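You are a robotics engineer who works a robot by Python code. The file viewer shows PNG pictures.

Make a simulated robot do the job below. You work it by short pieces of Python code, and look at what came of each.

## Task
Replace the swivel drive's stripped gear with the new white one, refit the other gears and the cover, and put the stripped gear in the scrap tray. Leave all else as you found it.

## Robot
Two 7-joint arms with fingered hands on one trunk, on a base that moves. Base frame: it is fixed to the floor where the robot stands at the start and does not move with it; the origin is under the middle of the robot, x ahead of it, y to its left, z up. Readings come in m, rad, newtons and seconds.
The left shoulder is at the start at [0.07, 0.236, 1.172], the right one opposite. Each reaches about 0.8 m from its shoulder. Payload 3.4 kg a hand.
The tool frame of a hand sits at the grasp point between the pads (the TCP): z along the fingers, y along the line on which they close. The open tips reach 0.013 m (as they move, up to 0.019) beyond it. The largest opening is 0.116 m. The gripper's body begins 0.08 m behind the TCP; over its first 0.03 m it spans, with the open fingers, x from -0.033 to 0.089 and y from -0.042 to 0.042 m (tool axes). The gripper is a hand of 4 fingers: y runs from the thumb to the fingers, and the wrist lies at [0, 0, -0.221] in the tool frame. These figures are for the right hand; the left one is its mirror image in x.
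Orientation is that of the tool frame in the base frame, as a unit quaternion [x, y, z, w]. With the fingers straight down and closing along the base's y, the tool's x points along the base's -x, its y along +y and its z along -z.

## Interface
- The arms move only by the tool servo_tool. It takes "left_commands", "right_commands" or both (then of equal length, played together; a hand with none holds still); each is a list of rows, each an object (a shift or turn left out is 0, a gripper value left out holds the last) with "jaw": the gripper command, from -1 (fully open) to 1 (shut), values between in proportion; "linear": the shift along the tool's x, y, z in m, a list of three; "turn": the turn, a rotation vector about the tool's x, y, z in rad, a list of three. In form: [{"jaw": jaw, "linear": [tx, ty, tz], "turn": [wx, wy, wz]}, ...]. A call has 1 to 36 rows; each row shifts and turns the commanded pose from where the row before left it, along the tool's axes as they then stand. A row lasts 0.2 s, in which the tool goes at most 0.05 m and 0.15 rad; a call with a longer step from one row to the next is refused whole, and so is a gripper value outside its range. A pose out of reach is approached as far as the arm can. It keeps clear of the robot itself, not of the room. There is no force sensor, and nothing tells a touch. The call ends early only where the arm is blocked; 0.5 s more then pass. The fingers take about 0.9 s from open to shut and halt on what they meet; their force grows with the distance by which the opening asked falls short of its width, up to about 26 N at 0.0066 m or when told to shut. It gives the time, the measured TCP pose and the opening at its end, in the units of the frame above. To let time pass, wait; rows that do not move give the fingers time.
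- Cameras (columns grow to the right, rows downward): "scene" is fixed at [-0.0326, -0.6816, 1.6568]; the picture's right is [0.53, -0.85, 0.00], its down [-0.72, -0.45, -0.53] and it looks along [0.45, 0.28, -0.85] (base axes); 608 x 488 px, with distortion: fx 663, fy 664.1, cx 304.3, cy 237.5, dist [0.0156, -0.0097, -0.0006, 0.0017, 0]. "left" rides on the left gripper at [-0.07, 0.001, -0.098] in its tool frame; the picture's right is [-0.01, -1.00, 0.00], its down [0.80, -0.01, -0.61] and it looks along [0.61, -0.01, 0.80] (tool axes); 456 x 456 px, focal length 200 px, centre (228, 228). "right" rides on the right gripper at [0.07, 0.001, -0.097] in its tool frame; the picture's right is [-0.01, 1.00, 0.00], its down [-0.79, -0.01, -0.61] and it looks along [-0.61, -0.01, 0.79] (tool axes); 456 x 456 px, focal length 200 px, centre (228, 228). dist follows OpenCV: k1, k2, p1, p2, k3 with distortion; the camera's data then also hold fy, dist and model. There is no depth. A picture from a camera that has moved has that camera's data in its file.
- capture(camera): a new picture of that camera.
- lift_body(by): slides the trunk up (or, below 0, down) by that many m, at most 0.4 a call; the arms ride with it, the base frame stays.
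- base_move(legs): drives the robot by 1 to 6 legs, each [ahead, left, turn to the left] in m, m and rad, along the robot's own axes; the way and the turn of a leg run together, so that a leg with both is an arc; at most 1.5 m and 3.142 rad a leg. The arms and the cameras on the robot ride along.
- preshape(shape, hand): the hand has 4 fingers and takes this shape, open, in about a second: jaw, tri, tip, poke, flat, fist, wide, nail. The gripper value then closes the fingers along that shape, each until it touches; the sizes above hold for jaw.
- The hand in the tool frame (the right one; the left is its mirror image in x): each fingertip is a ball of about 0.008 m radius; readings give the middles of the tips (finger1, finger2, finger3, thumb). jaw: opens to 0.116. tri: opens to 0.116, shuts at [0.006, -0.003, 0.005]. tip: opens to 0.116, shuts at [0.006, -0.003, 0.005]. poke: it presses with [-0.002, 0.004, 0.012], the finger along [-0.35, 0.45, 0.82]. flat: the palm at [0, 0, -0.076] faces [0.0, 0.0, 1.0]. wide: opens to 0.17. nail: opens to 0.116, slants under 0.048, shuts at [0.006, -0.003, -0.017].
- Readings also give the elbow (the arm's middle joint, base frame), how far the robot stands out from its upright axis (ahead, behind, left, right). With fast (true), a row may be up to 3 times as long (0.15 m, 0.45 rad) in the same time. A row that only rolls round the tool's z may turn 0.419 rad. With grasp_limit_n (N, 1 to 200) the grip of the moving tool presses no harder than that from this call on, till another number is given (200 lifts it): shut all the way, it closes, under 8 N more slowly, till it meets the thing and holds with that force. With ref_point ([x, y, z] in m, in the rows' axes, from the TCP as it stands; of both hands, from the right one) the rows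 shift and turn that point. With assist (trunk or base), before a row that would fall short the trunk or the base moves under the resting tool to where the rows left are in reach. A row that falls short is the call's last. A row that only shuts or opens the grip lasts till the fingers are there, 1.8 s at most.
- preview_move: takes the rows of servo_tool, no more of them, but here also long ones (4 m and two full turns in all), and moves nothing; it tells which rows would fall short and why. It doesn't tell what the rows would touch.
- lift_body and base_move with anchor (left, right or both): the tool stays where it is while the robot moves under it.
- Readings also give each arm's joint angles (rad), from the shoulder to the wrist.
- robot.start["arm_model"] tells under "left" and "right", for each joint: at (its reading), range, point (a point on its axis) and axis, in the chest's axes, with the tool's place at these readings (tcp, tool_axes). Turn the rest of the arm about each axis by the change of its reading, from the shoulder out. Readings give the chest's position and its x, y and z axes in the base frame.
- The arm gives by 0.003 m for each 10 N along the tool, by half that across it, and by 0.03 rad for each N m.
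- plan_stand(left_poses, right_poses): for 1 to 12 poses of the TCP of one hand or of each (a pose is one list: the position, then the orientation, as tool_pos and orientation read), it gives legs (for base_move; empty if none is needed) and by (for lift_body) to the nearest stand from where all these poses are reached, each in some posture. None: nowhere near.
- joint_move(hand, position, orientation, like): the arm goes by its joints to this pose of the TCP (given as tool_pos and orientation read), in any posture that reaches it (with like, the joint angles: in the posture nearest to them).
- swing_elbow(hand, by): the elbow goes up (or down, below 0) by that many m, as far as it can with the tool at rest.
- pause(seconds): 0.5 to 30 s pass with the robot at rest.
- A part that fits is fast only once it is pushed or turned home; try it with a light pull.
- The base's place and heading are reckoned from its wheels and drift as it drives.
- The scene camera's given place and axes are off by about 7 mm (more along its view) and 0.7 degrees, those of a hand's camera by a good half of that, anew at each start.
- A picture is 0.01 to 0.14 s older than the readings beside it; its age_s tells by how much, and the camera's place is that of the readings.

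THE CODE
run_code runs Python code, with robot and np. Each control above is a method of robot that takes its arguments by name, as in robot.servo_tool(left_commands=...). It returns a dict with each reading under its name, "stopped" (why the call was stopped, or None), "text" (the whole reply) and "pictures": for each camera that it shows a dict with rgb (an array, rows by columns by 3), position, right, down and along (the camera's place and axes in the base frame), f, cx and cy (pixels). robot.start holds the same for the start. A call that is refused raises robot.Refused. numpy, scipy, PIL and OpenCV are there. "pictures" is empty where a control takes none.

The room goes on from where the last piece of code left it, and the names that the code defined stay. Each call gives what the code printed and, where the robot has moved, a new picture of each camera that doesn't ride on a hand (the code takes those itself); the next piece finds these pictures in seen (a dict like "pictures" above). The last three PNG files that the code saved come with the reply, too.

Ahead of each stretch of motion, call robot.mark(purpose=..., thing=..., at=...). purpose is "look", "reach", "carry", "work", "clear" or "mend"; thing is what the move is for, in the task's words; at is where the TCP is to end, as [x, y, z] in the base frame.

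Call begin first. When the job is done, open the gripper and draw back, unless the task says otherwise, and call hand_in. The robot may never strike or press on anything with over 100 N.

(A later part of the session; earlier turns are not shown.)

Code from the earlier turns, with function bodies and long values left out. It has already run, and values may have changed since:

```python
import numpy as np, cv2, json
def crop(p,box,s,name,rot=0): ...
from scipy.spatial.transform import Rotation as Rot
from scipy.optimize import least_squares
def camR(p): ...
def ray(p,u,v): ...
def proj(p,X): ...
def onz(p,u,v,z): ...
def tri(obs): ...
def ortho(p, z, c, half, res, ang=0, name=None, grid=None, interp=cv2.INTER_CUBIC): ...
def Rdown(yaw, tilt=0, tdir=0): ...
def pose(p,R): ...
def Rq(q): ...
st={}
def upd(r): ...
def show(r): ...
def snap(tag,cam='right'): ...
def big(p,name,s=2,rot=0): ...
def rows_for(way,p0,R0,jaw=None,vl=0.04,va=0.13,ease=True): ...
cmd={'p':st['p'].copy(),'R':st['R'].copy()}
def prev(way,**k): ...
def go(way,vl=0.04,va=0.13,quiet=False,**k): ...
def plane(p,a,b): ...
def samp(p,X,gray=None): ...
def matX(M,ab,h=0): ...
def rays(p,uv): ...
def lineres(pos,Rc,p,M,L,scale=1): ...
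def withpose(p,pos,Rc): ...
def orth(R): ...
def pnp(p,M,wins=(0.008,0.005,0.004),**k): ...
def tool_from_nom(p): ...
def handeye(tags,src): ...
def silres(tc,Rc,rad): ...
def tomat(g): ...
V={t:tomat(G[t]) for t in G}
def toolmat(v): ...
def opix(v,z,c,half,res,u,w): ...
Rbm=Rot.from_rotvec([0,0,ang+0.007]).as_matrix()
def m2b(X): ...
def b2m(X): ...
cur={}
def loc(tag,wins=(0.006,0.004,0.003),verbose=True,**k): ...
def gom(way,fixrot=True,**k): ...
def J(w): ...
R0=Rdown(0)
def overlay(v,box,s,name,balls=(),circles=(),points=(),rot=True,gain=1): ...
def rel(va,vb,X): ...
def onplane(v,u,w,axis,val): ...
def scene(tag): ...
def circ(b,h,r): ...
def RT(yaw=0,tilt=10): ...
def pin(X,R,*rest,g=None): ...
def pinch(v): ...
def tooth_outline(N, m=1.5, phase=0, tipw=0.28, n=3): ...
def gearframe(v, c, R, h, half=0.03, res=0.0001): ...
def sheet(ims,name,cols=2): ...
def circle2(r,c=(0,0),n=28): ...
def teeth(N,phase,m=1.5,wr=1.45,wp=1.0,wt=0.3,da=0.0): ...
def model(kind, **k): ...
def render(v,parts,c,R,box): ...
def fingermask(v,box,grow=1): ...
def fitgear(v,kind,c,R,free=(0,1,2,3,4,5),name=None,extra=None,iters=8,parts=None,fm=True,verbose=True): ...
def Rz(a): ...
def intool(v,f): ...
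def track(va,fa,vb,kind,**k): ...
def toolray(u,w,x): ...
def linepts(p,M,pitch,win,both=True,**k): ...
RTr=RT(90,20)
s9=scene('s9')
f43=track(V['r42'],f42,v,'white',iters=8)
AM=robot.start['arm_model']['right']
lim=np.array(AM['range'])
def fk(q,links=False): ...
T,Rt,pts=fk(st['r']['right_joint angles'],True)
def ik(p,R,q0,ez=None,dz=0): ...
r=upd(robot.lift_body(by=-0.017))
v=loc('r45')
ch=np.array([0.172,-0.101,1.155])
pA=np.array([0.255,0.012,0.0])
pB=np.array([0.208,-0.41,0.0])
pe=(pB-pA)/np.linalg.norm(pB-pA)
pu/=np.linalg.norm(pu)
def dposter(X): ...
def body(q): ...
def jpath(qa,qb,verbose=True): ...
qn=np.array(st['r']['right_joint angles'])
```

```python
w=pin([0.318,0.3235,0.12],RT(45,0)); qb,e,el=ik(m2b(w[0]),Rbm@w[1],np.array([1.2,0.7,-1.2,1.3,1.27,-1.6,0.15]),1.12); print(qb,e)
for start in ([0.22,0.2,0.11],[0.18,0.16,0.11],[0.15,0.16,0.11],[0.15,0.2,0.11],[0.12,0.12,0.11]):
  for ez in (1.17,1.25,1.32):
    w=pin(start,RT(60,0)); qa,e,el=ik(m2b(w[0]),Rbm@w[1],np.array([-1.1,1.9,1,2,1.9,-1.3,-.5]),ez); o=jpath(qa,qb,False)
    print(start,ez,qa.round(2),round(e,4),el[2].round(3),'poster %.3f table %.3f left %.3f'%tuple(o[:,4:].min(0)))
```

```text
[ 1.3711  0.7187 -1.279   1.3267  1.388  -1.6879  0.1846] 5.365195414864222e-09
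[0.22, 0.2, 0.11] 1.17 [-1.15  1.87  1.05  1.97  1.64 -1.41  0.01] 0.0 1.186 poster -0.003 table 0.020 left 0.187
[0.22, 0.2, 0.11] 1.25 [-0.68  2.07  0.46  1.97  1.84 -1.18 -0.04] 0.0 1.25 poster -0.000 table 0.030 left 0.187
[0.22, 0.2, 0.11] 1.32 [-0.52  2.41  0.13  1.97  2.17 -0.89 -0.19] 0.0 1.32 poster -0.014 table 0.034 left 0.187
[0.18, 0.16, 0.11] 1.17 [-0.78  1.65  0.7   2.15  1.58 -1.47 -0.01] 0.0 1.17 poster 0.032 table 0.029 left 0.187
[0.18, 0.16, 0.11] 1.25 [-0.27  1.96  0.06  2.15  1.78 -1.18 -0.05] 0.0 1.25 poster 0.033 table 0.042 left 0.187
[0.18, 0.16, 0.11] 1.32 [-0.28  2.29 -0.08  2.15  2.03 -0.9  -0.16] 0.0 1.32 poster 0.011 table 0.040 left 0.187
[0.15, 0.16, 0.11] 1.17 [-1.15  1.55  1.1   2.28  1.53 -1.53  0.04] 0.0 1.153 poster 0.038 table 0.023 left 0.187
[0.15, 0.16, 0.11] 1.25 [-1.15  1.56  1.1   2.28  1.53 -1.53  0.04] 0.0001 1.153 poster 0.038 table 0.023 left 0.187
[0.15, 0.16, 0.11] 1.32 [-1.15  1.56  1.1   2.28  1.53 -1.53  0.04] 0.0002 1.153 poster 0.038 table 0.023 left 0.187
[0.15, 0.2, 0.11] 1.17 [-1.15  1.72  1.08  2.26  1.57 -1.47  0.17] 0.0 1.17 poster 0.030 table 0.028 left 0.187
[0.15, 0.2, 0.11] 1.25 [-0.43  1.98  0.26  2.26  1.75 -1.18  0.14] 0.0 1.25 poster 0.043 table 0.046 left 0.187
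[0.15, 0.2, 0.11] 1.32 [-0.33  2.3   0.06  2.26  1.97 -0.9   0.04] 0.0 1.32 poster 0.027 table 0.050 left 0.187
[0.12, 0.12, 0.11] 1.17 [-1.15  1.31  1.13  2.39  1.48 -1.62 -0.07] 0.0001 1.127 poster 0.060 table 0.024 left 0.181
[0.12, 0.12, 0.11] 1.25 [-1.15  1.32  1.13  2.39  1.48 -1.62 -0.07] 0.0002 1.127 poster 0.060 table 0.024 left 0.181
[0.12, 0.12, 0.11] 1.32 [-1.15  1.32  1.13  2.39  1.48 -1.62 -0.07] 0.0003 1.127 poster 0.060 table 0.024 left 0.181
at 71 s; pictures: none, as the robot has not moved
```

```python
robot.mark(purpose='reach',thing='new white gear',at=[float(x) for x in m2b(pin([0.318,0.3235,0.013],RT(45,0))[0])])
way=[pin([0.435,0.12,0.065],RTr,J(0.03)),pin([0.38,0.135,0.11],RT(85,15)),pin([0.17,0.17,0.125],RT(60,0))]
prev([(m2b(w[0]),Rbm@w[1],*w[2:]) for w in way])
r=gom(way,vl=0.048); print([l for l in r['text'].split('\n') if 'reach' in l])
v=loc('r46'); big(v,'a.png',2,180)
qa=np.array(r['right_joint angles'])
for tgt in ([0.17,0.17,0.125],[0.22,0.22,0.125],[0.26,0.27,0.125],[0.30,0.31,0.125]):
  for ez in (1.08,1.12):
    w=pin(tgt,RT(52,0)); qb,e,el=ik(m2b(w[0]),Rbm@w[1],np.array([1.2,0.9,-1.2,1.8,1.27,-1.6,0.15]),ez); o=jpath(qa,qb,False)
    print(tgt,ez,qb.round(2),round(e,4),el[2].round(3),'poster %.3f table %.3f left %.3f'%tuple(o[:,4:].min(0)))
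```

```text
10 every row is in reach
right fingertips at the last pose, as now bent (base frame): [[0.55, -0.403, 0.929], [0.572, -0.434, 0.929], [0.527, -0.468, 0.93], [0.505, -0.439, 0.929]]
t 73.3 stopped None p [0.5395, -0.438, 0.9326] yaw 37.43 z [-0.0027  0.008  -1.    ] w 0.0297 
  q [-0.213, 2.262, -0.056, 2.201, 2.023, -0.96, -0.113] elbow [0.3023, -0.5462, 1.321] chest [0.1726, -0.1011, 1.1553] base [0.1713, -0.1015, 0.005]
  err mm [ 1.5368 -2.9546  0.0927] rot [ 0.0037 -0.0001 -0.0032]
[]
r46 n 122 res 0.067 tool mm [188.22 160.13 129.78] z [ 0.0007  0.0028 -1.    ] yaw 60.13 | vis-read [0.1 0.8 1.1] vis-cmd [ 2.7 -1.3  1.2]
[0.17, 0.17, 0.125] 1.08 [ 0.22  1.27 -0.11  2.2   1.4  -1.84  0.15] 0.0 1.08 poster 0.136 table 0.104 left 0.250
[0.17, 0.17, 0.125] 1.12 [ 0.38  1.42 -0.33  2.2   1.49 -1.69  0.16] 0.0 1.12 poster 0.131 table 0.104 left 0.250
[0.22, 0.22, 0.125] 1.08 [ 0.83  1.12 -0.7   1.96  1.35 -1.84  0.16] 0.0 1.08 poster 0.096 table 0.093 left 0.211
[0.22, 0.22, 0.125] 1.12 [ 1.15  1.22 -1.09  1.96  1.47 -1.7   0.19] 0.0 1.12 poster 0.091 table 0.090 left 0.211
[0.26, 0.27, 0.125] 1.08 [ 1.05  0.92 -0.9   1.72  1.29 -1.85  0.15] 0.0 1.08 poster 0.067 table 0.080 left 0.184
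[0.26, 0.27, 0.125] 1.12 [ 1.3   1.   -1.23  1.72  1.45 -1.7   0.18] 0.0 1.12 poster 0.065 table 0.076 left 0.184
[0.3, 0.31, 0.125] 1.08 [ 1.14  0.71 -0.94  1.45  1.2  -1.86  0.07] 0.0 1.08 poster 0.036 table 0.066 left 0.180
[0.3, 0.31, 0.125] 1.12 [ 1.36  0.79 -1.26  1.45  1.4  -1.7   0.11] 0.0 1.12 poster 0.035 table 0.061 left 0.180
at 73 s; pictures: scene, a.png
```

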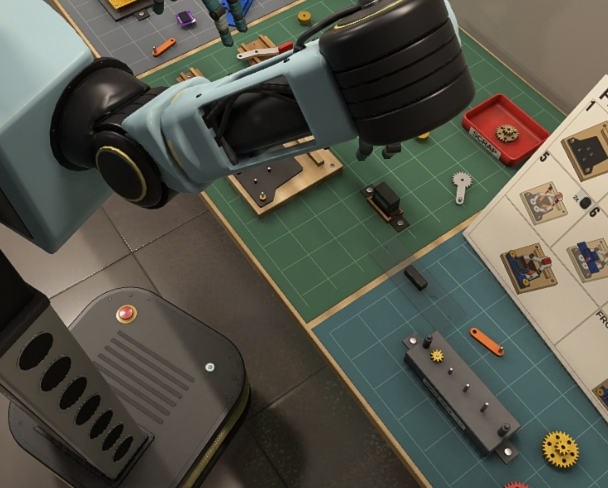

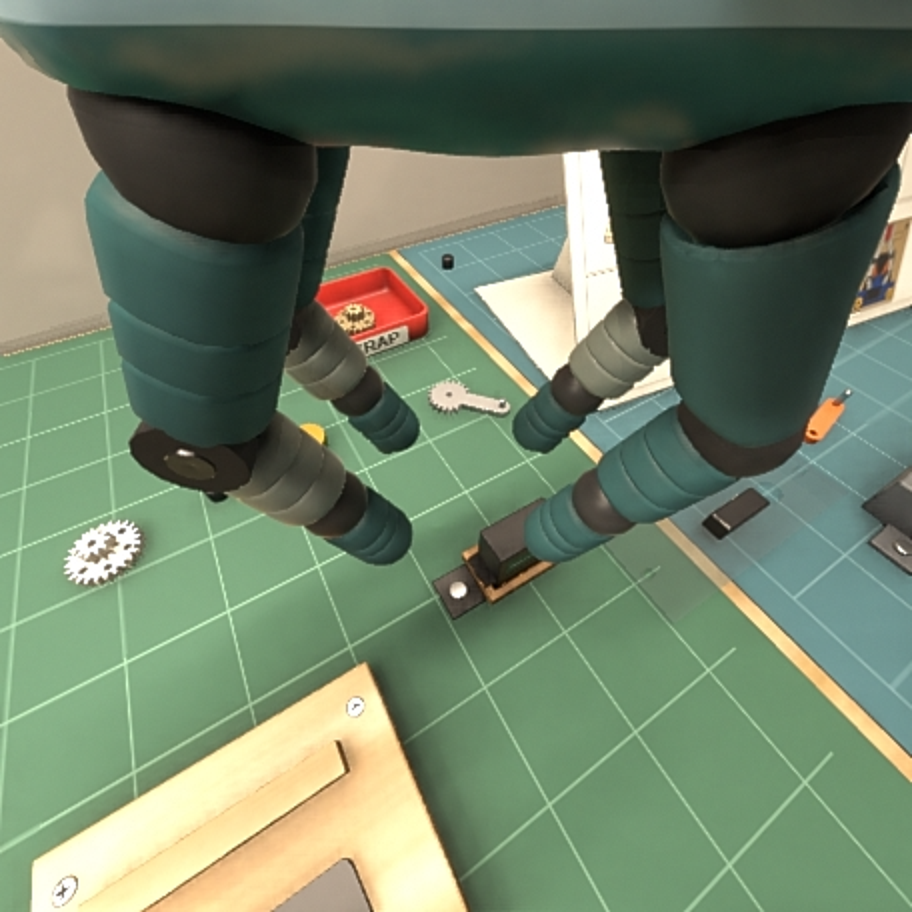

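```python
best=None
for ph in (2,9,16):
    f=fitgear(v,'white',[0.318,0.3235,0.007],Rz(ph),free=(0,1,2,5),iters=10,fm=False)
    if best is None or f[2]<best[2]: best=f
fw=best
w=pin([0.26,0.27,0.125],RT(48,0)); qb,e,el=ik(m2b(w[0]),Rbm@w[1],np.array([1.05,0.92,-0.9,1.72,1.29,-1.85,0.2]),1.09); print(qb,jpath(qa,qb,False)[:,4:].min(0))
ps=pose(m2b(w[0]),Rbm@w[1])
r=upd(robot.joint_move(hand='right',position=ps[:3],orientation=ps[3:],like=[float(x) for x in qb])); show(r)
cmd['p']=m2b(w[0]); cmd['R']=Rbm@w[1]
v=loc('r47'); big(v,'a.png',2,180)
fw=fitgear(v,'white',fw[0],fw[1],iters=10,name='c.png')
```

```text
r46 white c [317.89 322.84   7.13] axis [0. 0. 1.] phase 8.3 it 9 cost 0.950
r46 white c [317.92 322.84   7.07] axis [0. 0. 1.] phase 8.4 it 9 cost 0.941
r46 white c [318.71 323.46   6.19] axis [0. 0. 1.] phase 8.6 it 9 cost 0.999
[ 1.1039  0.9465 -0.9763  1.7268  1.3351 -1.8096  0.2286] [0.0667 0.0792 0.1828]
t 75.8 stopped None p [0.6575, -0.3801, 0.9345] yaw 25.58 z [ 0.  0. -1.] w 0.0297 
  q [1.112, 0.951, -0.983, 1.74, 1.342, -1.812, 0.236] elbow [0.4053, -0.5451, 1.0902] chest [0.1728, -0.1012, 1.1558] base [0.1713, -0.1015, 0.005]
r47 n 129 res 0.045 tool mm [274.42 256.65 130.47] z [-0.0019 -0.0024 -1.    ] yaw 48.13 | vis-read [-0.4 -1.5 -0.1] vis-cmd [ 0.3 -0.6  0.5]
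r47 white c [317.4  322.76   8.45] axis [ 0.003 -0.005  1.   ] phase 8.6 it 9 cost 0.788
at 76 s; pictures: scene, a.png, c.png
```

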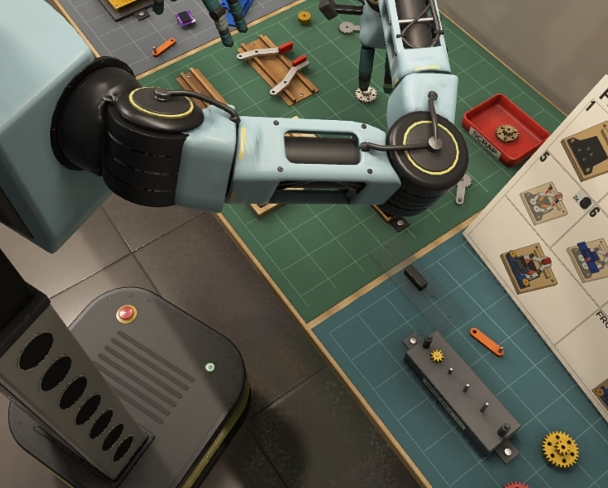

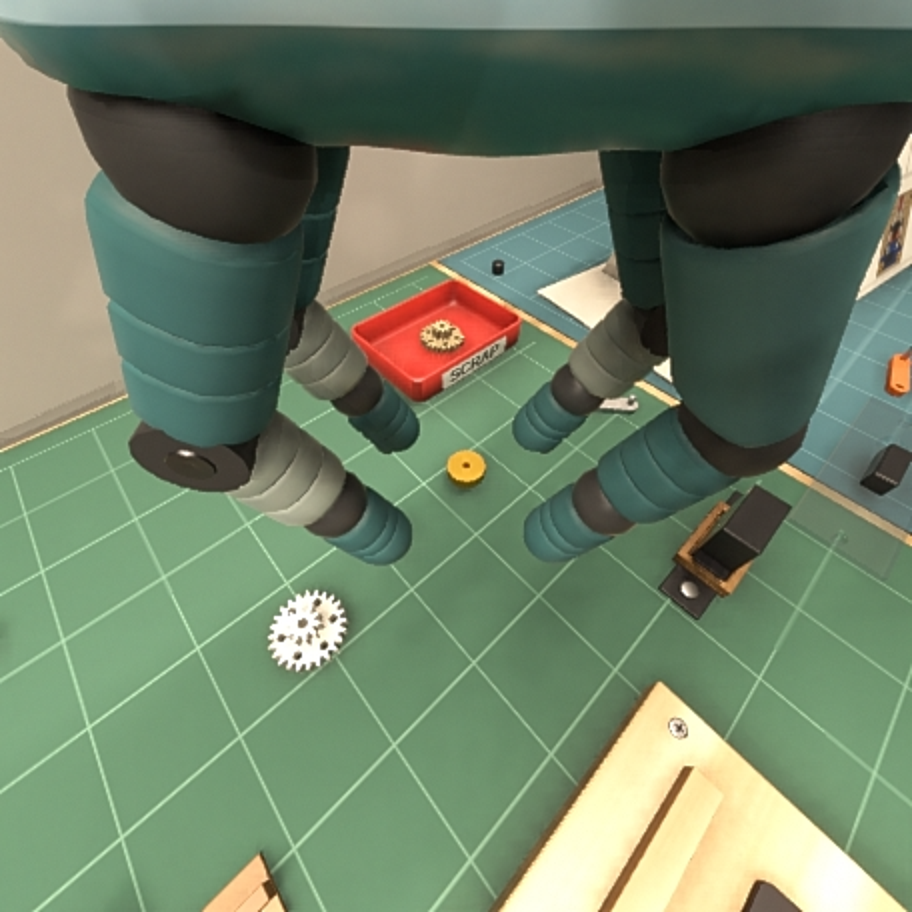

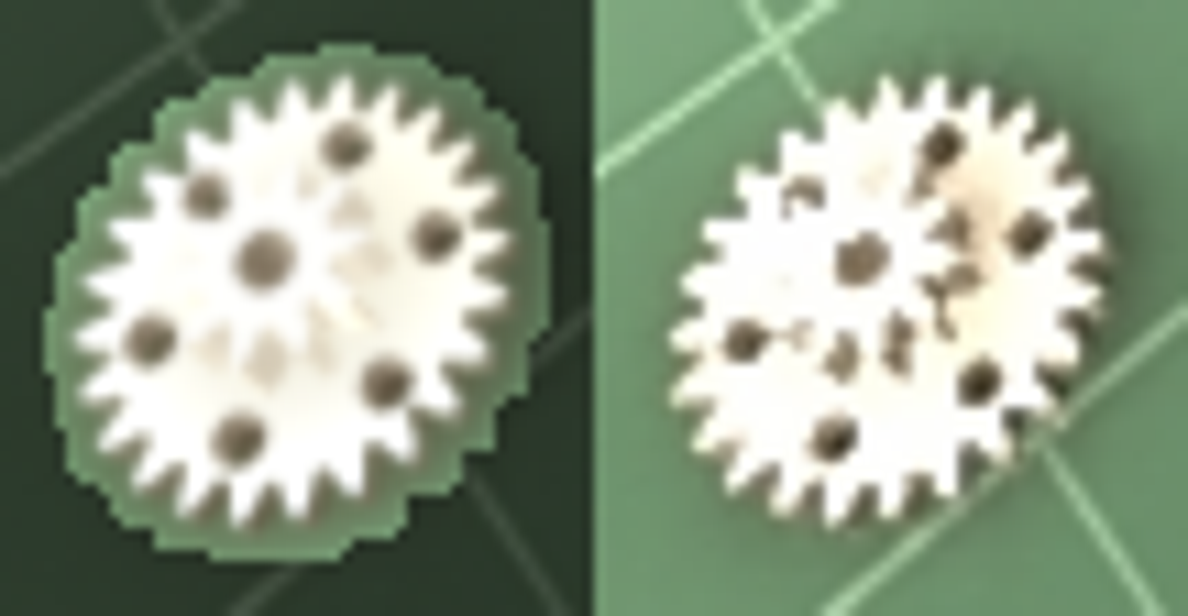

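```python
RW=RT(38.6,0)
gom([pin([0.312,0.317,0.06],RW,J(0.027)),pin([0.3178,0.3228,0.028],RW,None,2)])
v=loc('r48'); big(v,'a.png',2,180); print(pinch(v)*1e3)
fs=[fitgear(v,'white',[0.3178,0.3228,0.007],Rz(8.6+60*k),free=(0,1,2,5),iters=8) for k in range(3)]
fw=min(fs,key=lambda f:f[2]); fw=fitgear(v,'white',fw[0],fw[1],name='c.png',iters=10)
```

```text
t 77.4 stopped None p [0.7265, -0.3531, 0.8365] yaw 15.94 z [-0.0028 -0.0004 -1.    ] w 0.0277 
  q [1.089, 0.668, -1.11, 1.306, 1.171, -1.606, 0.264] elbow [0.4498, -0.4859, 1.0591] chest [0.1746, -0.1, 1.1559] base [0.1713, -0.1015, 0.005]
  err mm [-0.7464  1.3697  0.0655] rot [-0.0018  0.0055  0.0012]
r48 n 72 res 0.019 tool mm [329.22 309.29  33.05] z [-0.0007 -0.0015 -1.    ] yaw 38.36 | vis-read [ 1.1 -0.3  0.5] vis-cmd [-0.1  0.7  0.5]
[317.424  324.1816  28.039 ]
r48 white c [317.98 322.9    7.09] axis [0. 0. 1.] phase 8.4 it 5 cost 0.925
r48 white c [318.01 322.87   6.95] axis [0. 0. 1.] phase 68.4 it 5 cost 0.726
r48 white c [318.   322.89   7.06] axis [0. 0. 1.] phase 128.5 it 3 cost 0.921
r48 white c [318.01 322.86   6.94] axis [-0.003  0.002  1.   ] phase 68.4 it 6 cost 0.722
at 77 s; pictures: scene, a.png, c.png
```

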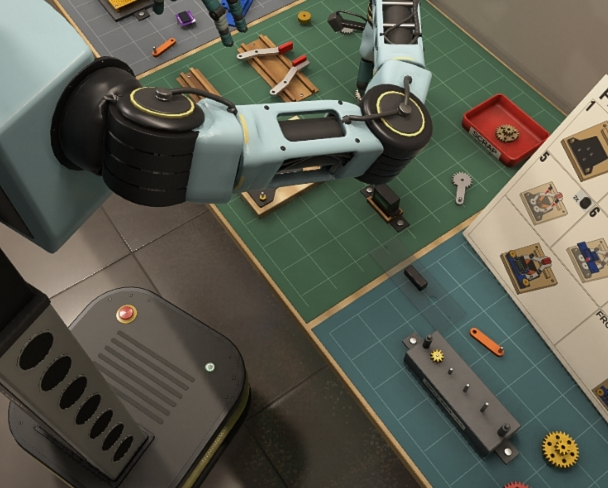

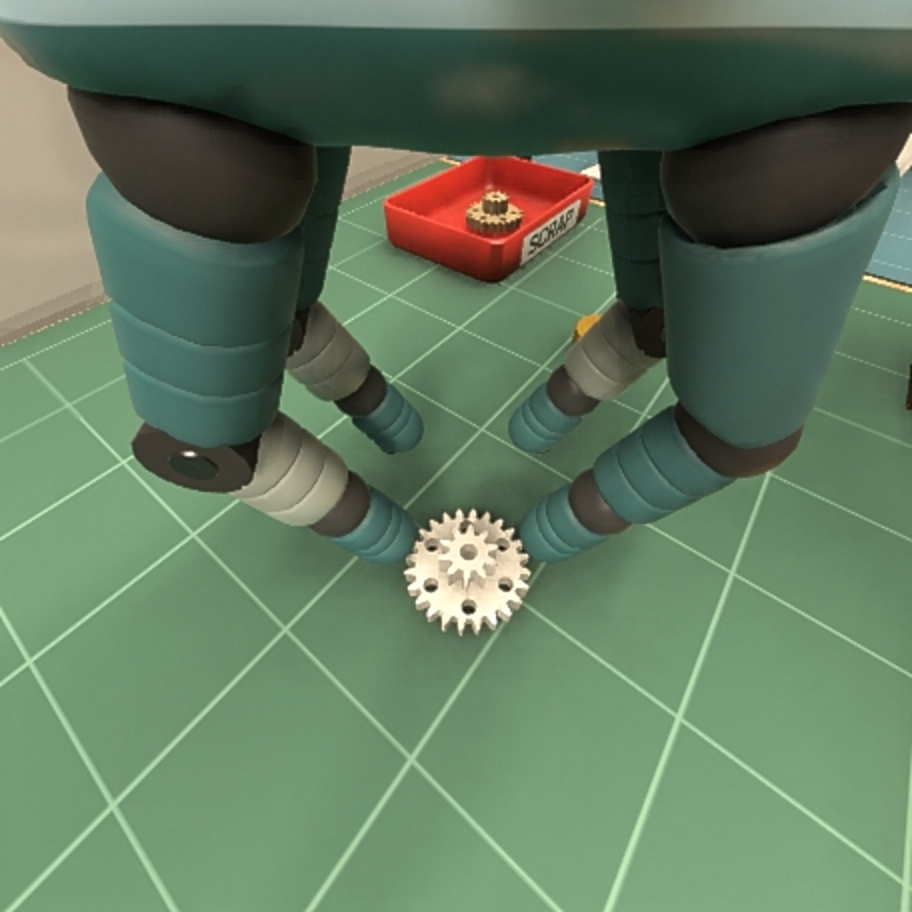

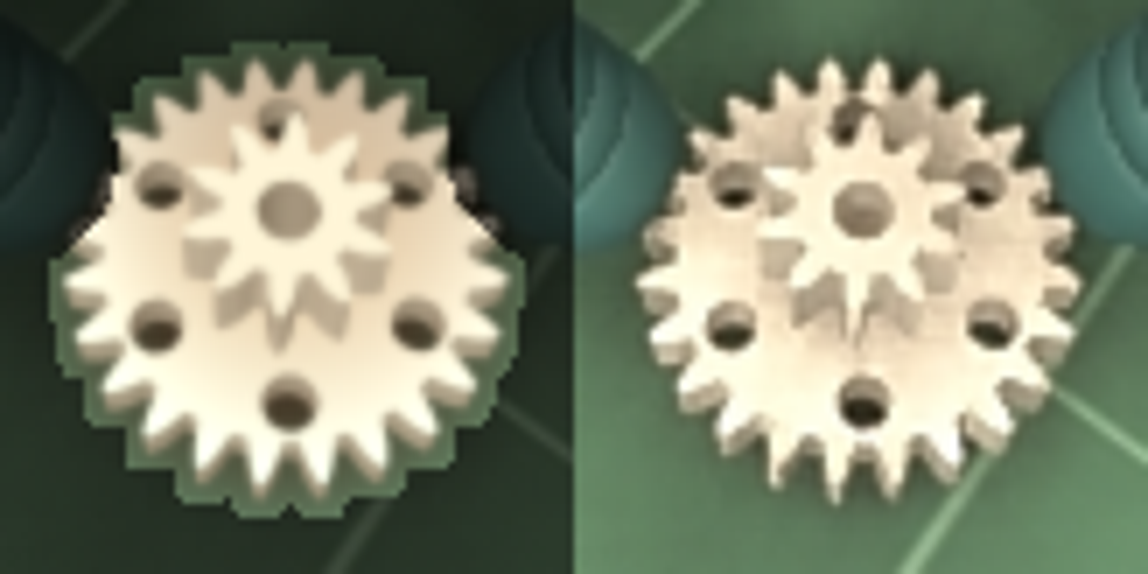

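```python
RW=RT(38.4,0); gw=np.array([0.0188,0,0.0111])
gom([pin(fw[0]+[0,0,0.0006],RW,None,3,g=gw)])
v=loc('r49'); print(v['tips'])
f49=fitgear(v,'white',fw[0],fw[1],iters=10); print(intool(v,f49))
overlay(v,(150,100,290,250),7,'a.png',balls=[(v['mp']+v['mR']@t,0.0075) for t in v['tips']])
```

```text
t 78.5 stopped None p [0.7272, -0.3548, 0.821] yaw 15.94 z [ 0.  0. -1.] w 0.0277 
  q [1.066, 0.661, -1.115, 1.281, 1.159, -1.573, 0.248] elbow [0.4465, -0.4845, 1.0556] chest [0.1744, -0.1001, 1.1559] base [0.1713, -0.1015, 0.005]
  err mm [-0.0362  0.9212 -1.0211] rot [-0.0026  0.0039  0.0005]
r49 n 63 res 0.030 tool mm [330.61 307.34  17.68] z [ 0.002  -0.0001 -1.    ] yaw 38.39 | vis-read [ 1.2 -0.9  0.6] vis-cmd [ 0.8 -0.1 -0.4]
[[ 0.0189  0.0219  0.0038]
 [-0.0192  0.0217  0.004 ]
 [-0.019  -0.0222  0.0056]
 [ 0.018  -0.021   0.005 ]]
r49 white c [317.97 322.78   7.02] axis [-0.008 -0.004  1.   ] phase 68.4 it 9 cost 0.751
(array([19.96, -0.33, 10.64]), array([ 0.   , -0.007, -1.   ]))
at 79 s; pictures: scene, a.png
```

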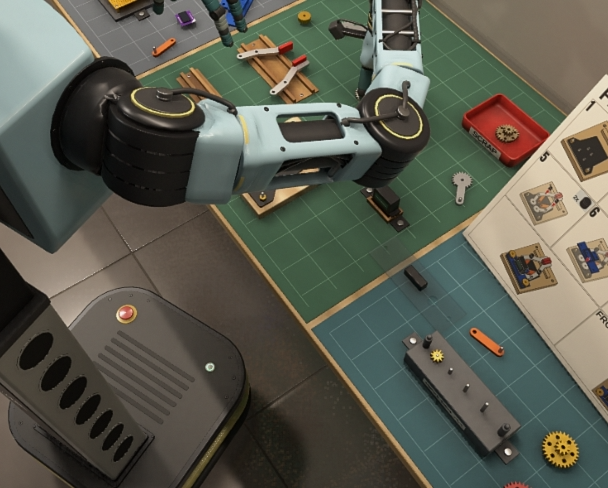

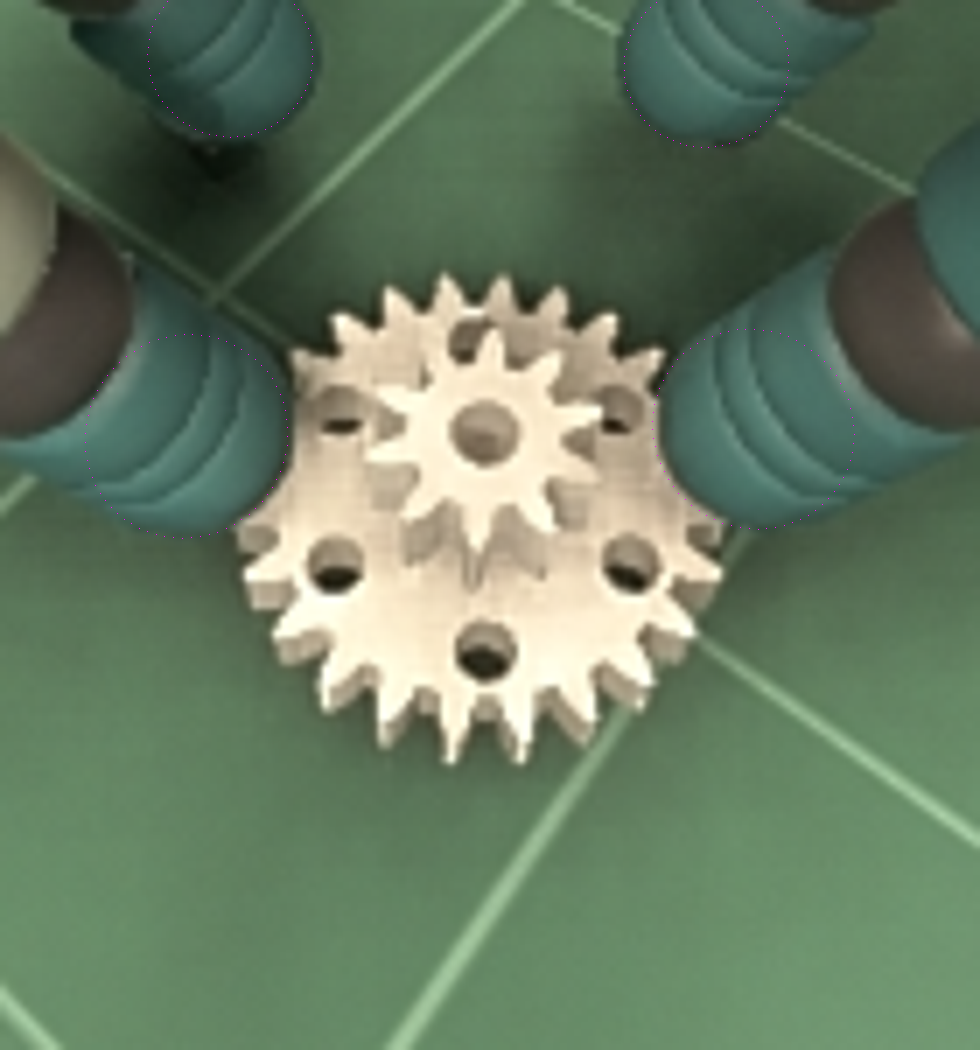

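```python
gw=np.array([0.0188,0,0.0108])
gom([pin(f49[0],RW,None,1,g=gw),pin(f49[0],RW,J(0.011),1,g=gw)],grasp_limit_n=6)
v=loc('r50'); print(v['tips'])
f50=fitgear(v,'white',f49[0],f49[1],iters=12); print(intool(v,f50))
overlay(v,(150,100,290,250),7,'a.png',balls=[(v['mp']+v['mR']@t,0.0075) for t in v['tips']])
```

```text
t 79.6 stopped None p [0.7266, -0.3553, 0.8217] yaw 15.85 z [ 0.  0. -1.] w 0.0165 
  q [1.066, 0.663, -1.115, 1.285, 1.159, -1.574, 0.251] elbow [0.4465, -0.4845, 1.0556] chest [0.1744, -0.1, 1.1559] base [0.1713, -0.1015, 0.005]
  err mm [-0.0229 -0.5959 -0.4575] rot [-0.0034  0.0022 -0.0012]
r50 n 62 res 0.016 tool mm [330.02 308.01  18.42] z [ 0.002   0.0001 -1.    ] yaw 38.37 | vis-read [0.9 0.4 0.6] vis-cmd [ 1.2 -0.1  0.2]
[[ 0.019   0.0193  0.0048]
 [-0.0191  0.0116  0.0033]
 [-0.0189 -0.0103  0.0039]
 [ 0.0179 -0.0169  0.0049]]
r50 white c [318.96 324.13   7.06] axis [0.004 0.006 1.   ] phase 68.0 it 11 cost 0.814
(array([19.51,  1.31, 11.34]), array([ 0.001,  0.008, -1.   ]))
at 80 s; pictures: scene, a.png
```

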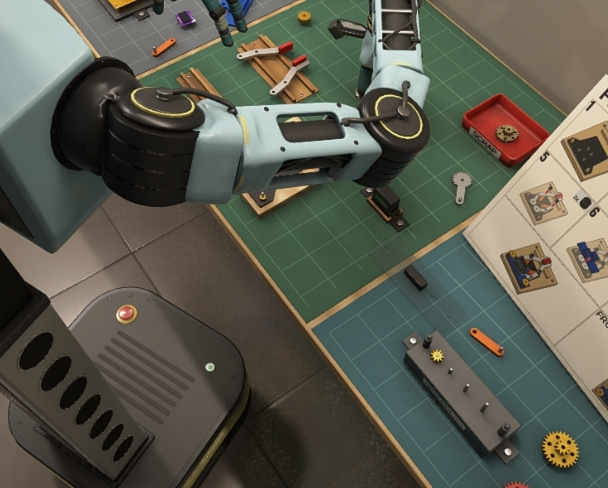

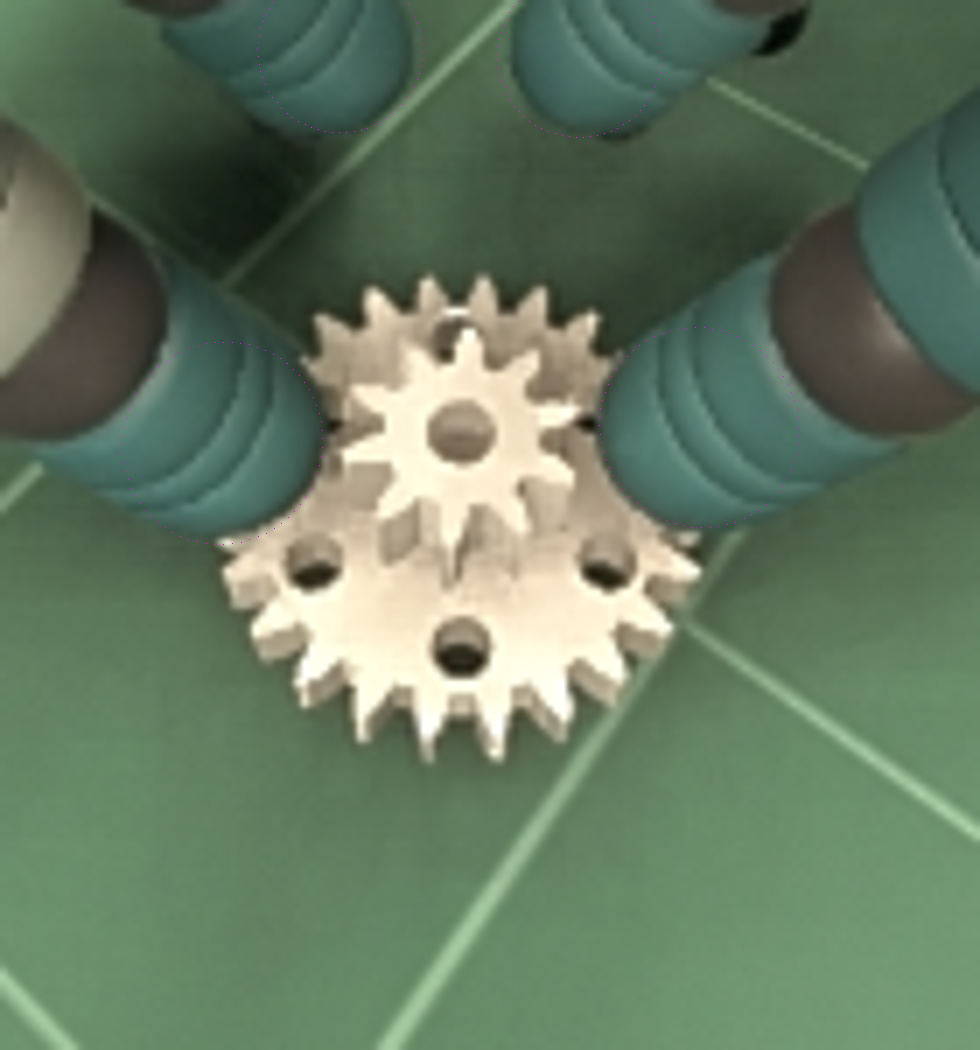

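```python
robot.mark(purpose='carry',thing='new white gear',at=[float(x) for x in m2b(pin([0.0864,-0.1455,0.037],R0,g=gw)[0])])
p=cur['p'].copy()
gom([(p+[0,0,0.016],None,None,3)])
v=loc('r51'); print(v['tips'])
f51=track(V['r50'],f50,v,'white',name='c.png',iters=12)
way=[pin([0.31,0.315,0.06],RW),pin([0.22,0.15,0.08],RT(24,0)),pin([0.12,-0.06,0.09],RT(7,0)),pin([0.088,-0.14,0.088],R0)]
prev([(m2b(w[0]),Rbm@w[1],*w[2:]) for w in way+[pin([0.0864,-0.1455,0.043],R0)]])
for q1 in (1.1,0.5,-0.3):
    w=pin([0.0864,-0.1455,0.043],R0)
    for ez in (1.0,1.08,1.16,1.24):
        q,e,el=ik(m2b(w[0]),Rbm@w[1],np.array([q1,1.9 if ez>1.16 else 1.0,-q1+0.3,1.9,1.4,-1.5,-0.1]),ez); print(q1,ez,q.round(2),round(e,4),el.round(3))
```

```text
t 80.7 stopped None p [0.7264, -0.3547, 0.8382] yaw 15.85 z [ 0.  0. -1.] w 0.0158 
  q [1.087, 0.672, -1.101, 1.307, 1.169, -1.609, 0.258] elbow [0.4506, -0.4877, 1.0626] chest [0.1744, -0.1001, 1.1559] base [0.1713, -0.1015, 0.005]
  err mm [-0.2229  0.0041  0.0425] rot [-0.0034  0.0022 -0.0012]
r51 n 60 res 0.024 tool mm [330.15 307.78  34.7 ] z [ 0.0025  0.0003 -1.    ] yaw 38.40 | vis-read [ 1.5 -0.3  0.4] vis-cmd [ 1.3 -0.3  0.4]
[[ 0.019   0.0193  0.0048]
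 [-0.0184  0.0077  0.0003]
 [-0.0196 -0.0079  0.0028]
 [ 0.0187 -0.0168  0.0048]]
r51 white c [319.12 324.01  23.1 ] axis [-0.003 -0.005  1.   ] phase 67.8 it 11 cost 0.813
  in tool (array([19.59,  1.41, 11.58]), array([-0.003, -0.003, -1.   ]))
17 every row is in reach
right fingertips at the last pose, as now bent (base frame): [[0.346, -0.688, 0.847], [0.321, -0.718, 0.851], [0.306, -0.712, 0.85], [0.313, -0.674, 0.847]]
1.1 1.0 [ 2.34  2.56 -1.94  1.91  1.01 -1.86 -0.22] 0.0 [ 0.094 -0.509  1.   ]
1.1 1.08 [ 1.93  2.44 -1.9   1.91  1.29 -1.58 -0.09] 0.0 [ 0.065 -0.533  1.08 ]
1.1 1.16 [ 1.51  2.34 -1.81  1.91  1.52 -1.29 -0.04] 0.0 [ 0.069 -0.551  1.16 ]
1.1 1.24 [ 0.99  2.29 -1.65  1.91  1.79 -0.97 -0.06] 0.0 [ 0.106 -0.56   1.24 ]
0.5 1.0 [ 2.34  2.56 -1.94  1.91  1.01 -1.86 -0.22] 0.0 [ 0.094 -0.509  1.   ]
0.5 1.08 [ 1.93  2.44 -1.9   1.91  1.29 -1.58 -0.09] 0.0 [ 0.065 -0.533  1.08 ]
0.5 1.16 [ 1.51  2.34 -1.81  1.91  1.52 -1.29 -0.04] 0.0 [ 0.069 -0.551  1.16 ]
0.5 1.24 [ 0.99  2.29 -1.65  1.91  1.79 -0.97 -0.07] 0.0 [ 0.106 -0.56   1.24 ]
-0.3 1.0 [-0.8   0.58  1.2   1.91  1.01 -1.86 -0.22] 0.0 [ 0.094 -0.509  1.   ]
-0.3 1.08 [-1.15  0.69  1.23  1.91  1.25 -1.62 -0.1 ] 0.0 [ 0.067 -0.53   1.068]
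-0.3 1.16 [-1.15  0.69  1.23  1.91  1.25 -1.62 -0.1 ] 0.0001 [ 0.067 -0.53   1.068]
-0.3 1.24 [-1.15  0.69  1.23  1.91  1.25 -1.62 -0.1 ] 0.0001 [ 0.067 -0.53   1.068]
at 81 s; pictures: scene, c.png
```

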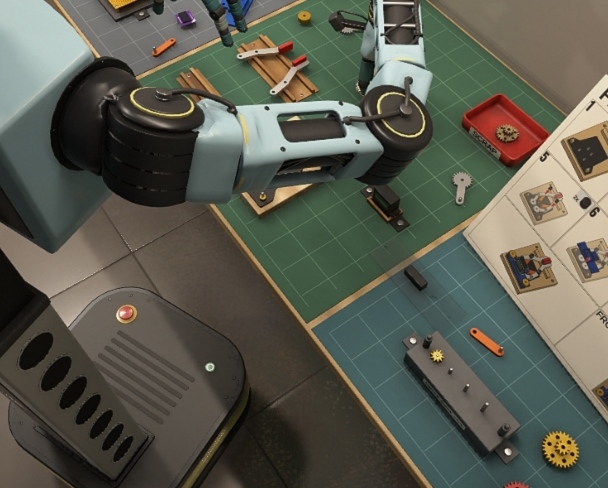

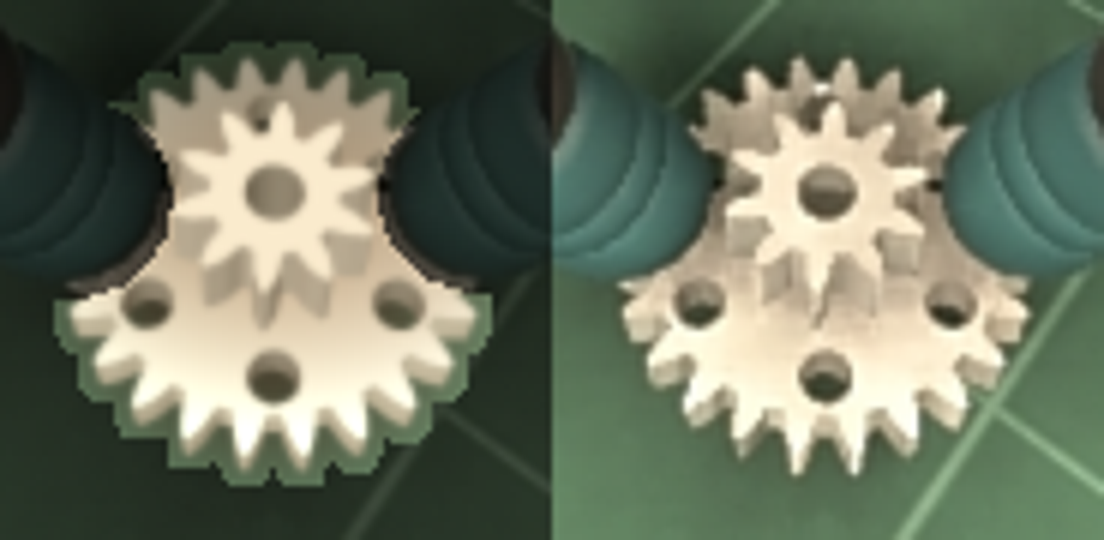

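```python
gw=intool(v,f51)[0]*1e-3; RI=RT(0.6,0); PINW=np.array([0.0864,-0.1456])
way=[pin([0.31,0.315,0.06],RW),pin([0.22,0.15,0.08],RT(24,0)),pin([0.12,-0.06,0.09],RT(7,0)),pin([*PINW,0.083],RI,g=gw),pin([*PINW,0.060],RI,None,3,g=gw)]
r=gom(way); print([l for l in r['text'].split('\n') if 'reach' in l])
v=loc('r52'); print(v['tips'])
f52=track(V['r51'],f51,v,'white',name='c.png',iters=12)
crop(v,(150,60,290,250),6,'a.png',180)
```

```text
t 84.8 stopped None p [0.3193, -0.6978, 0.8732] yaw -21.60 z [-0.0001  0.0072 -1.    ] w 0.0112 
  q [0.922, 2.335, -1.578, 1.937, 1.864, -0.974, -0.115] elbow [0.1032, -0.5512, 1.2577] chest [0.1718, -0.1019, 1.1571] base [0.1713, -0.1015, 0.005]
  err mm [ 0.5799 -0.5567 -1.8346] rot [ 0.0031 -0.0002  0.0048]
[]
r52 n 48 res 0.054 tool mm [  84.43 -164.83   69.75] z [-0.0036  0.0058 -1.    ] yaw 0.77 | vis-read [-0.2  0.3  0.5] vis-cmd [ 0.5  0.  -1.4]
[[ 0.0189  0.0129  0.0045]
 [-0.0193  0.0126  0.0047]
 [-0.019  -0.0132  0.0058]
 [ 0.0199 -0.0143  0.0049]]
r52 white c [  85.74 -148.98   50.46] axis [0.035 0.312 0.95 ] phase 28.7 it 11 cost 0.438
  in tool (array([15.72,  1.59, 19.38]), array([ 0.317,  0.036, -0.948]))
at 85 s; pictures: scene, c.png, a.png
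```

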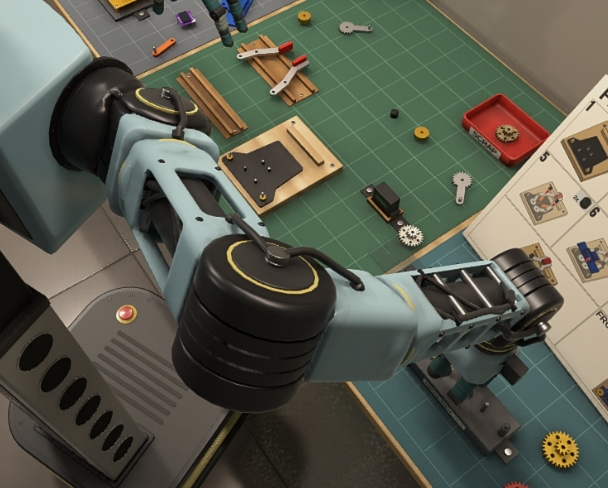

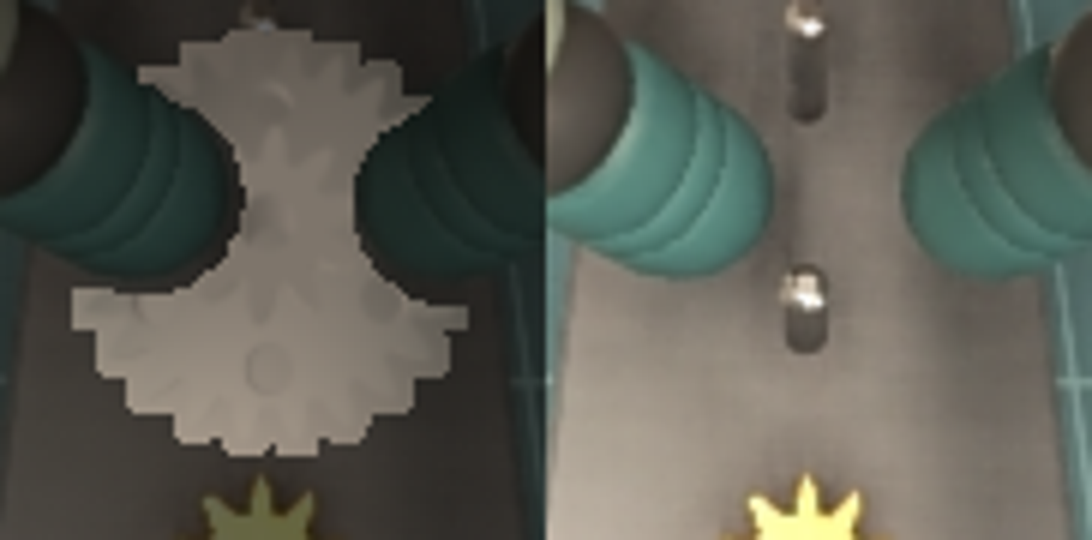

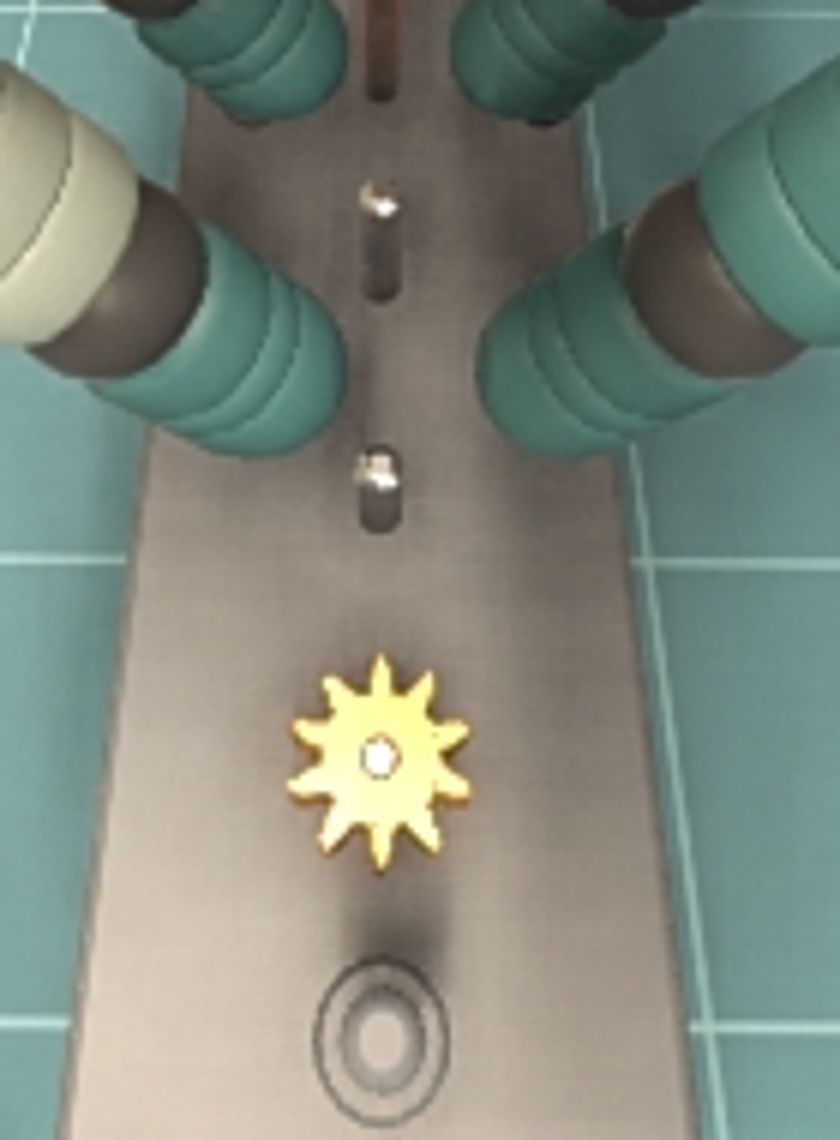

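```python
s10=scene('s10'); crop(s10,(360,180,470,300),9,'a.png')
ims=[ortho(s10,0.007,(0.17,0.07),(0.06,0.06),0.0002,0,None,0.01),ortho(s9,0.007,(0.17,0.07),(0.06,0.06),0.0002,0,None,0.01)]; sheet(ims,'b.png')
print(onz(s10,411,236,0.007))
lp=robot.capture(camera='left')['pictures']['left']
```

```text
[0.1931 0.0537 0.007 ]
at 85 s; pictures: a.png, b.png
```

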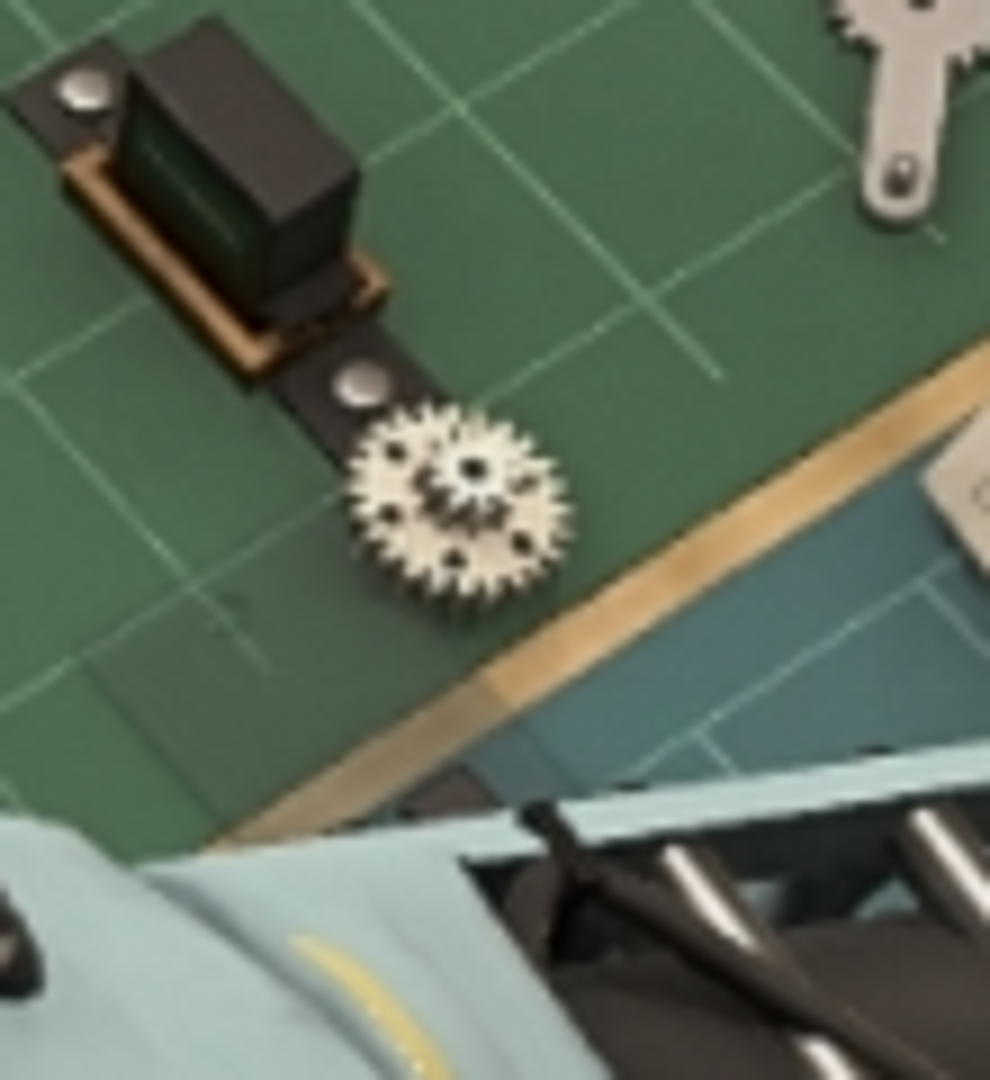

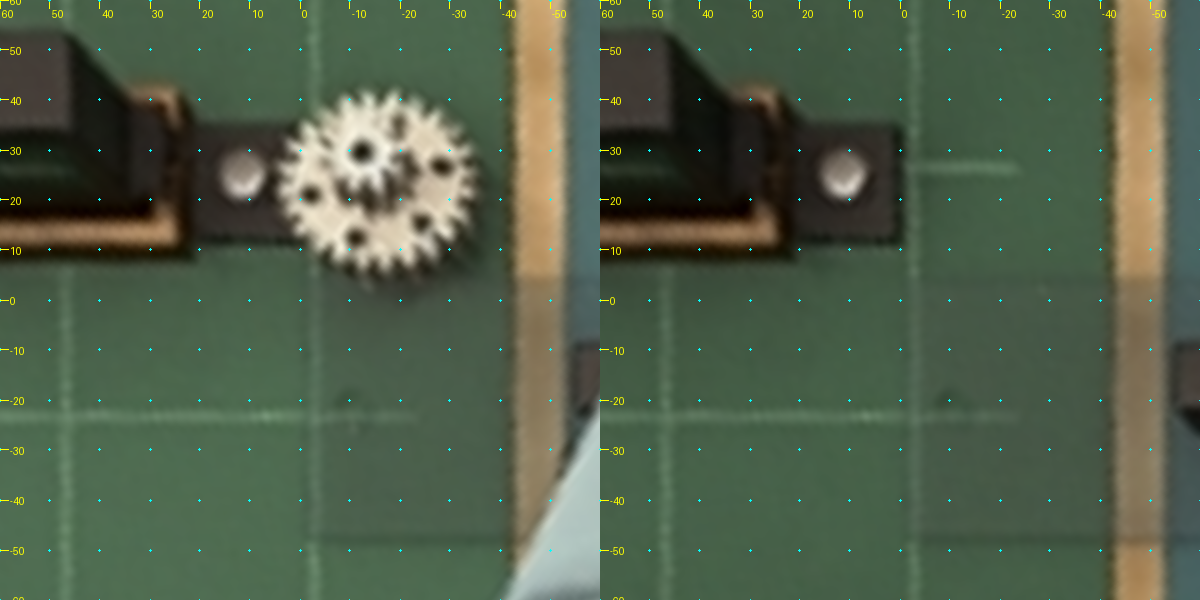

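```python
# holder box top corners
r46=V['r46']; r47=V['r47']; r1=V['r1']
crop(r47,(50,150,135,225),12,'a.png',180)
print(tri([(s10,360+282/9,180+222/9),(r1,456-437/2,456-557/2)]))
print(tri([(s10,360+357/9,180+172/9),(r1,456-446/2,456-534/2)]))
res=[]
for ph in range(0,180,20):
    res.append(fitgear(s10,'white',[0.193,0.054,0.008],Rz(ph-12),free=(0,1,5),iters=8,fm=False,verbose=False))
res.sort(key=lambda f:f[2])
fd=fitgear(s10,'white',res[0][0],res[0][1],free=(0,1,3,4,5),iters=14,fm=False,name='c.png')
print([round(f[2],3) for f in res])
```

```text
(array([0.1815, 0.0964, 0.0492]), [array([-1.1,  0.2]), array([-0.8,  0.7])])
(array([0.2042, 0.1   , 0.0414]), [array([ 0.2, -0.1]), array([ 0.1, -0.2])])
 white c [193.36  54.09   8.  ] axis [ 0.146 -0.054  0.988] phase 46.0 it 13 cost 0.506
[np.float64(0.926), np.float64(0.949), np.float64(0.959), np.float64(1.014), np.float64(1.016), np.float64(1.028), np.float64(1.038), np.float64(1.064), np.float64(1.089)]
at 85 s; pictures: a.png, c.png
```

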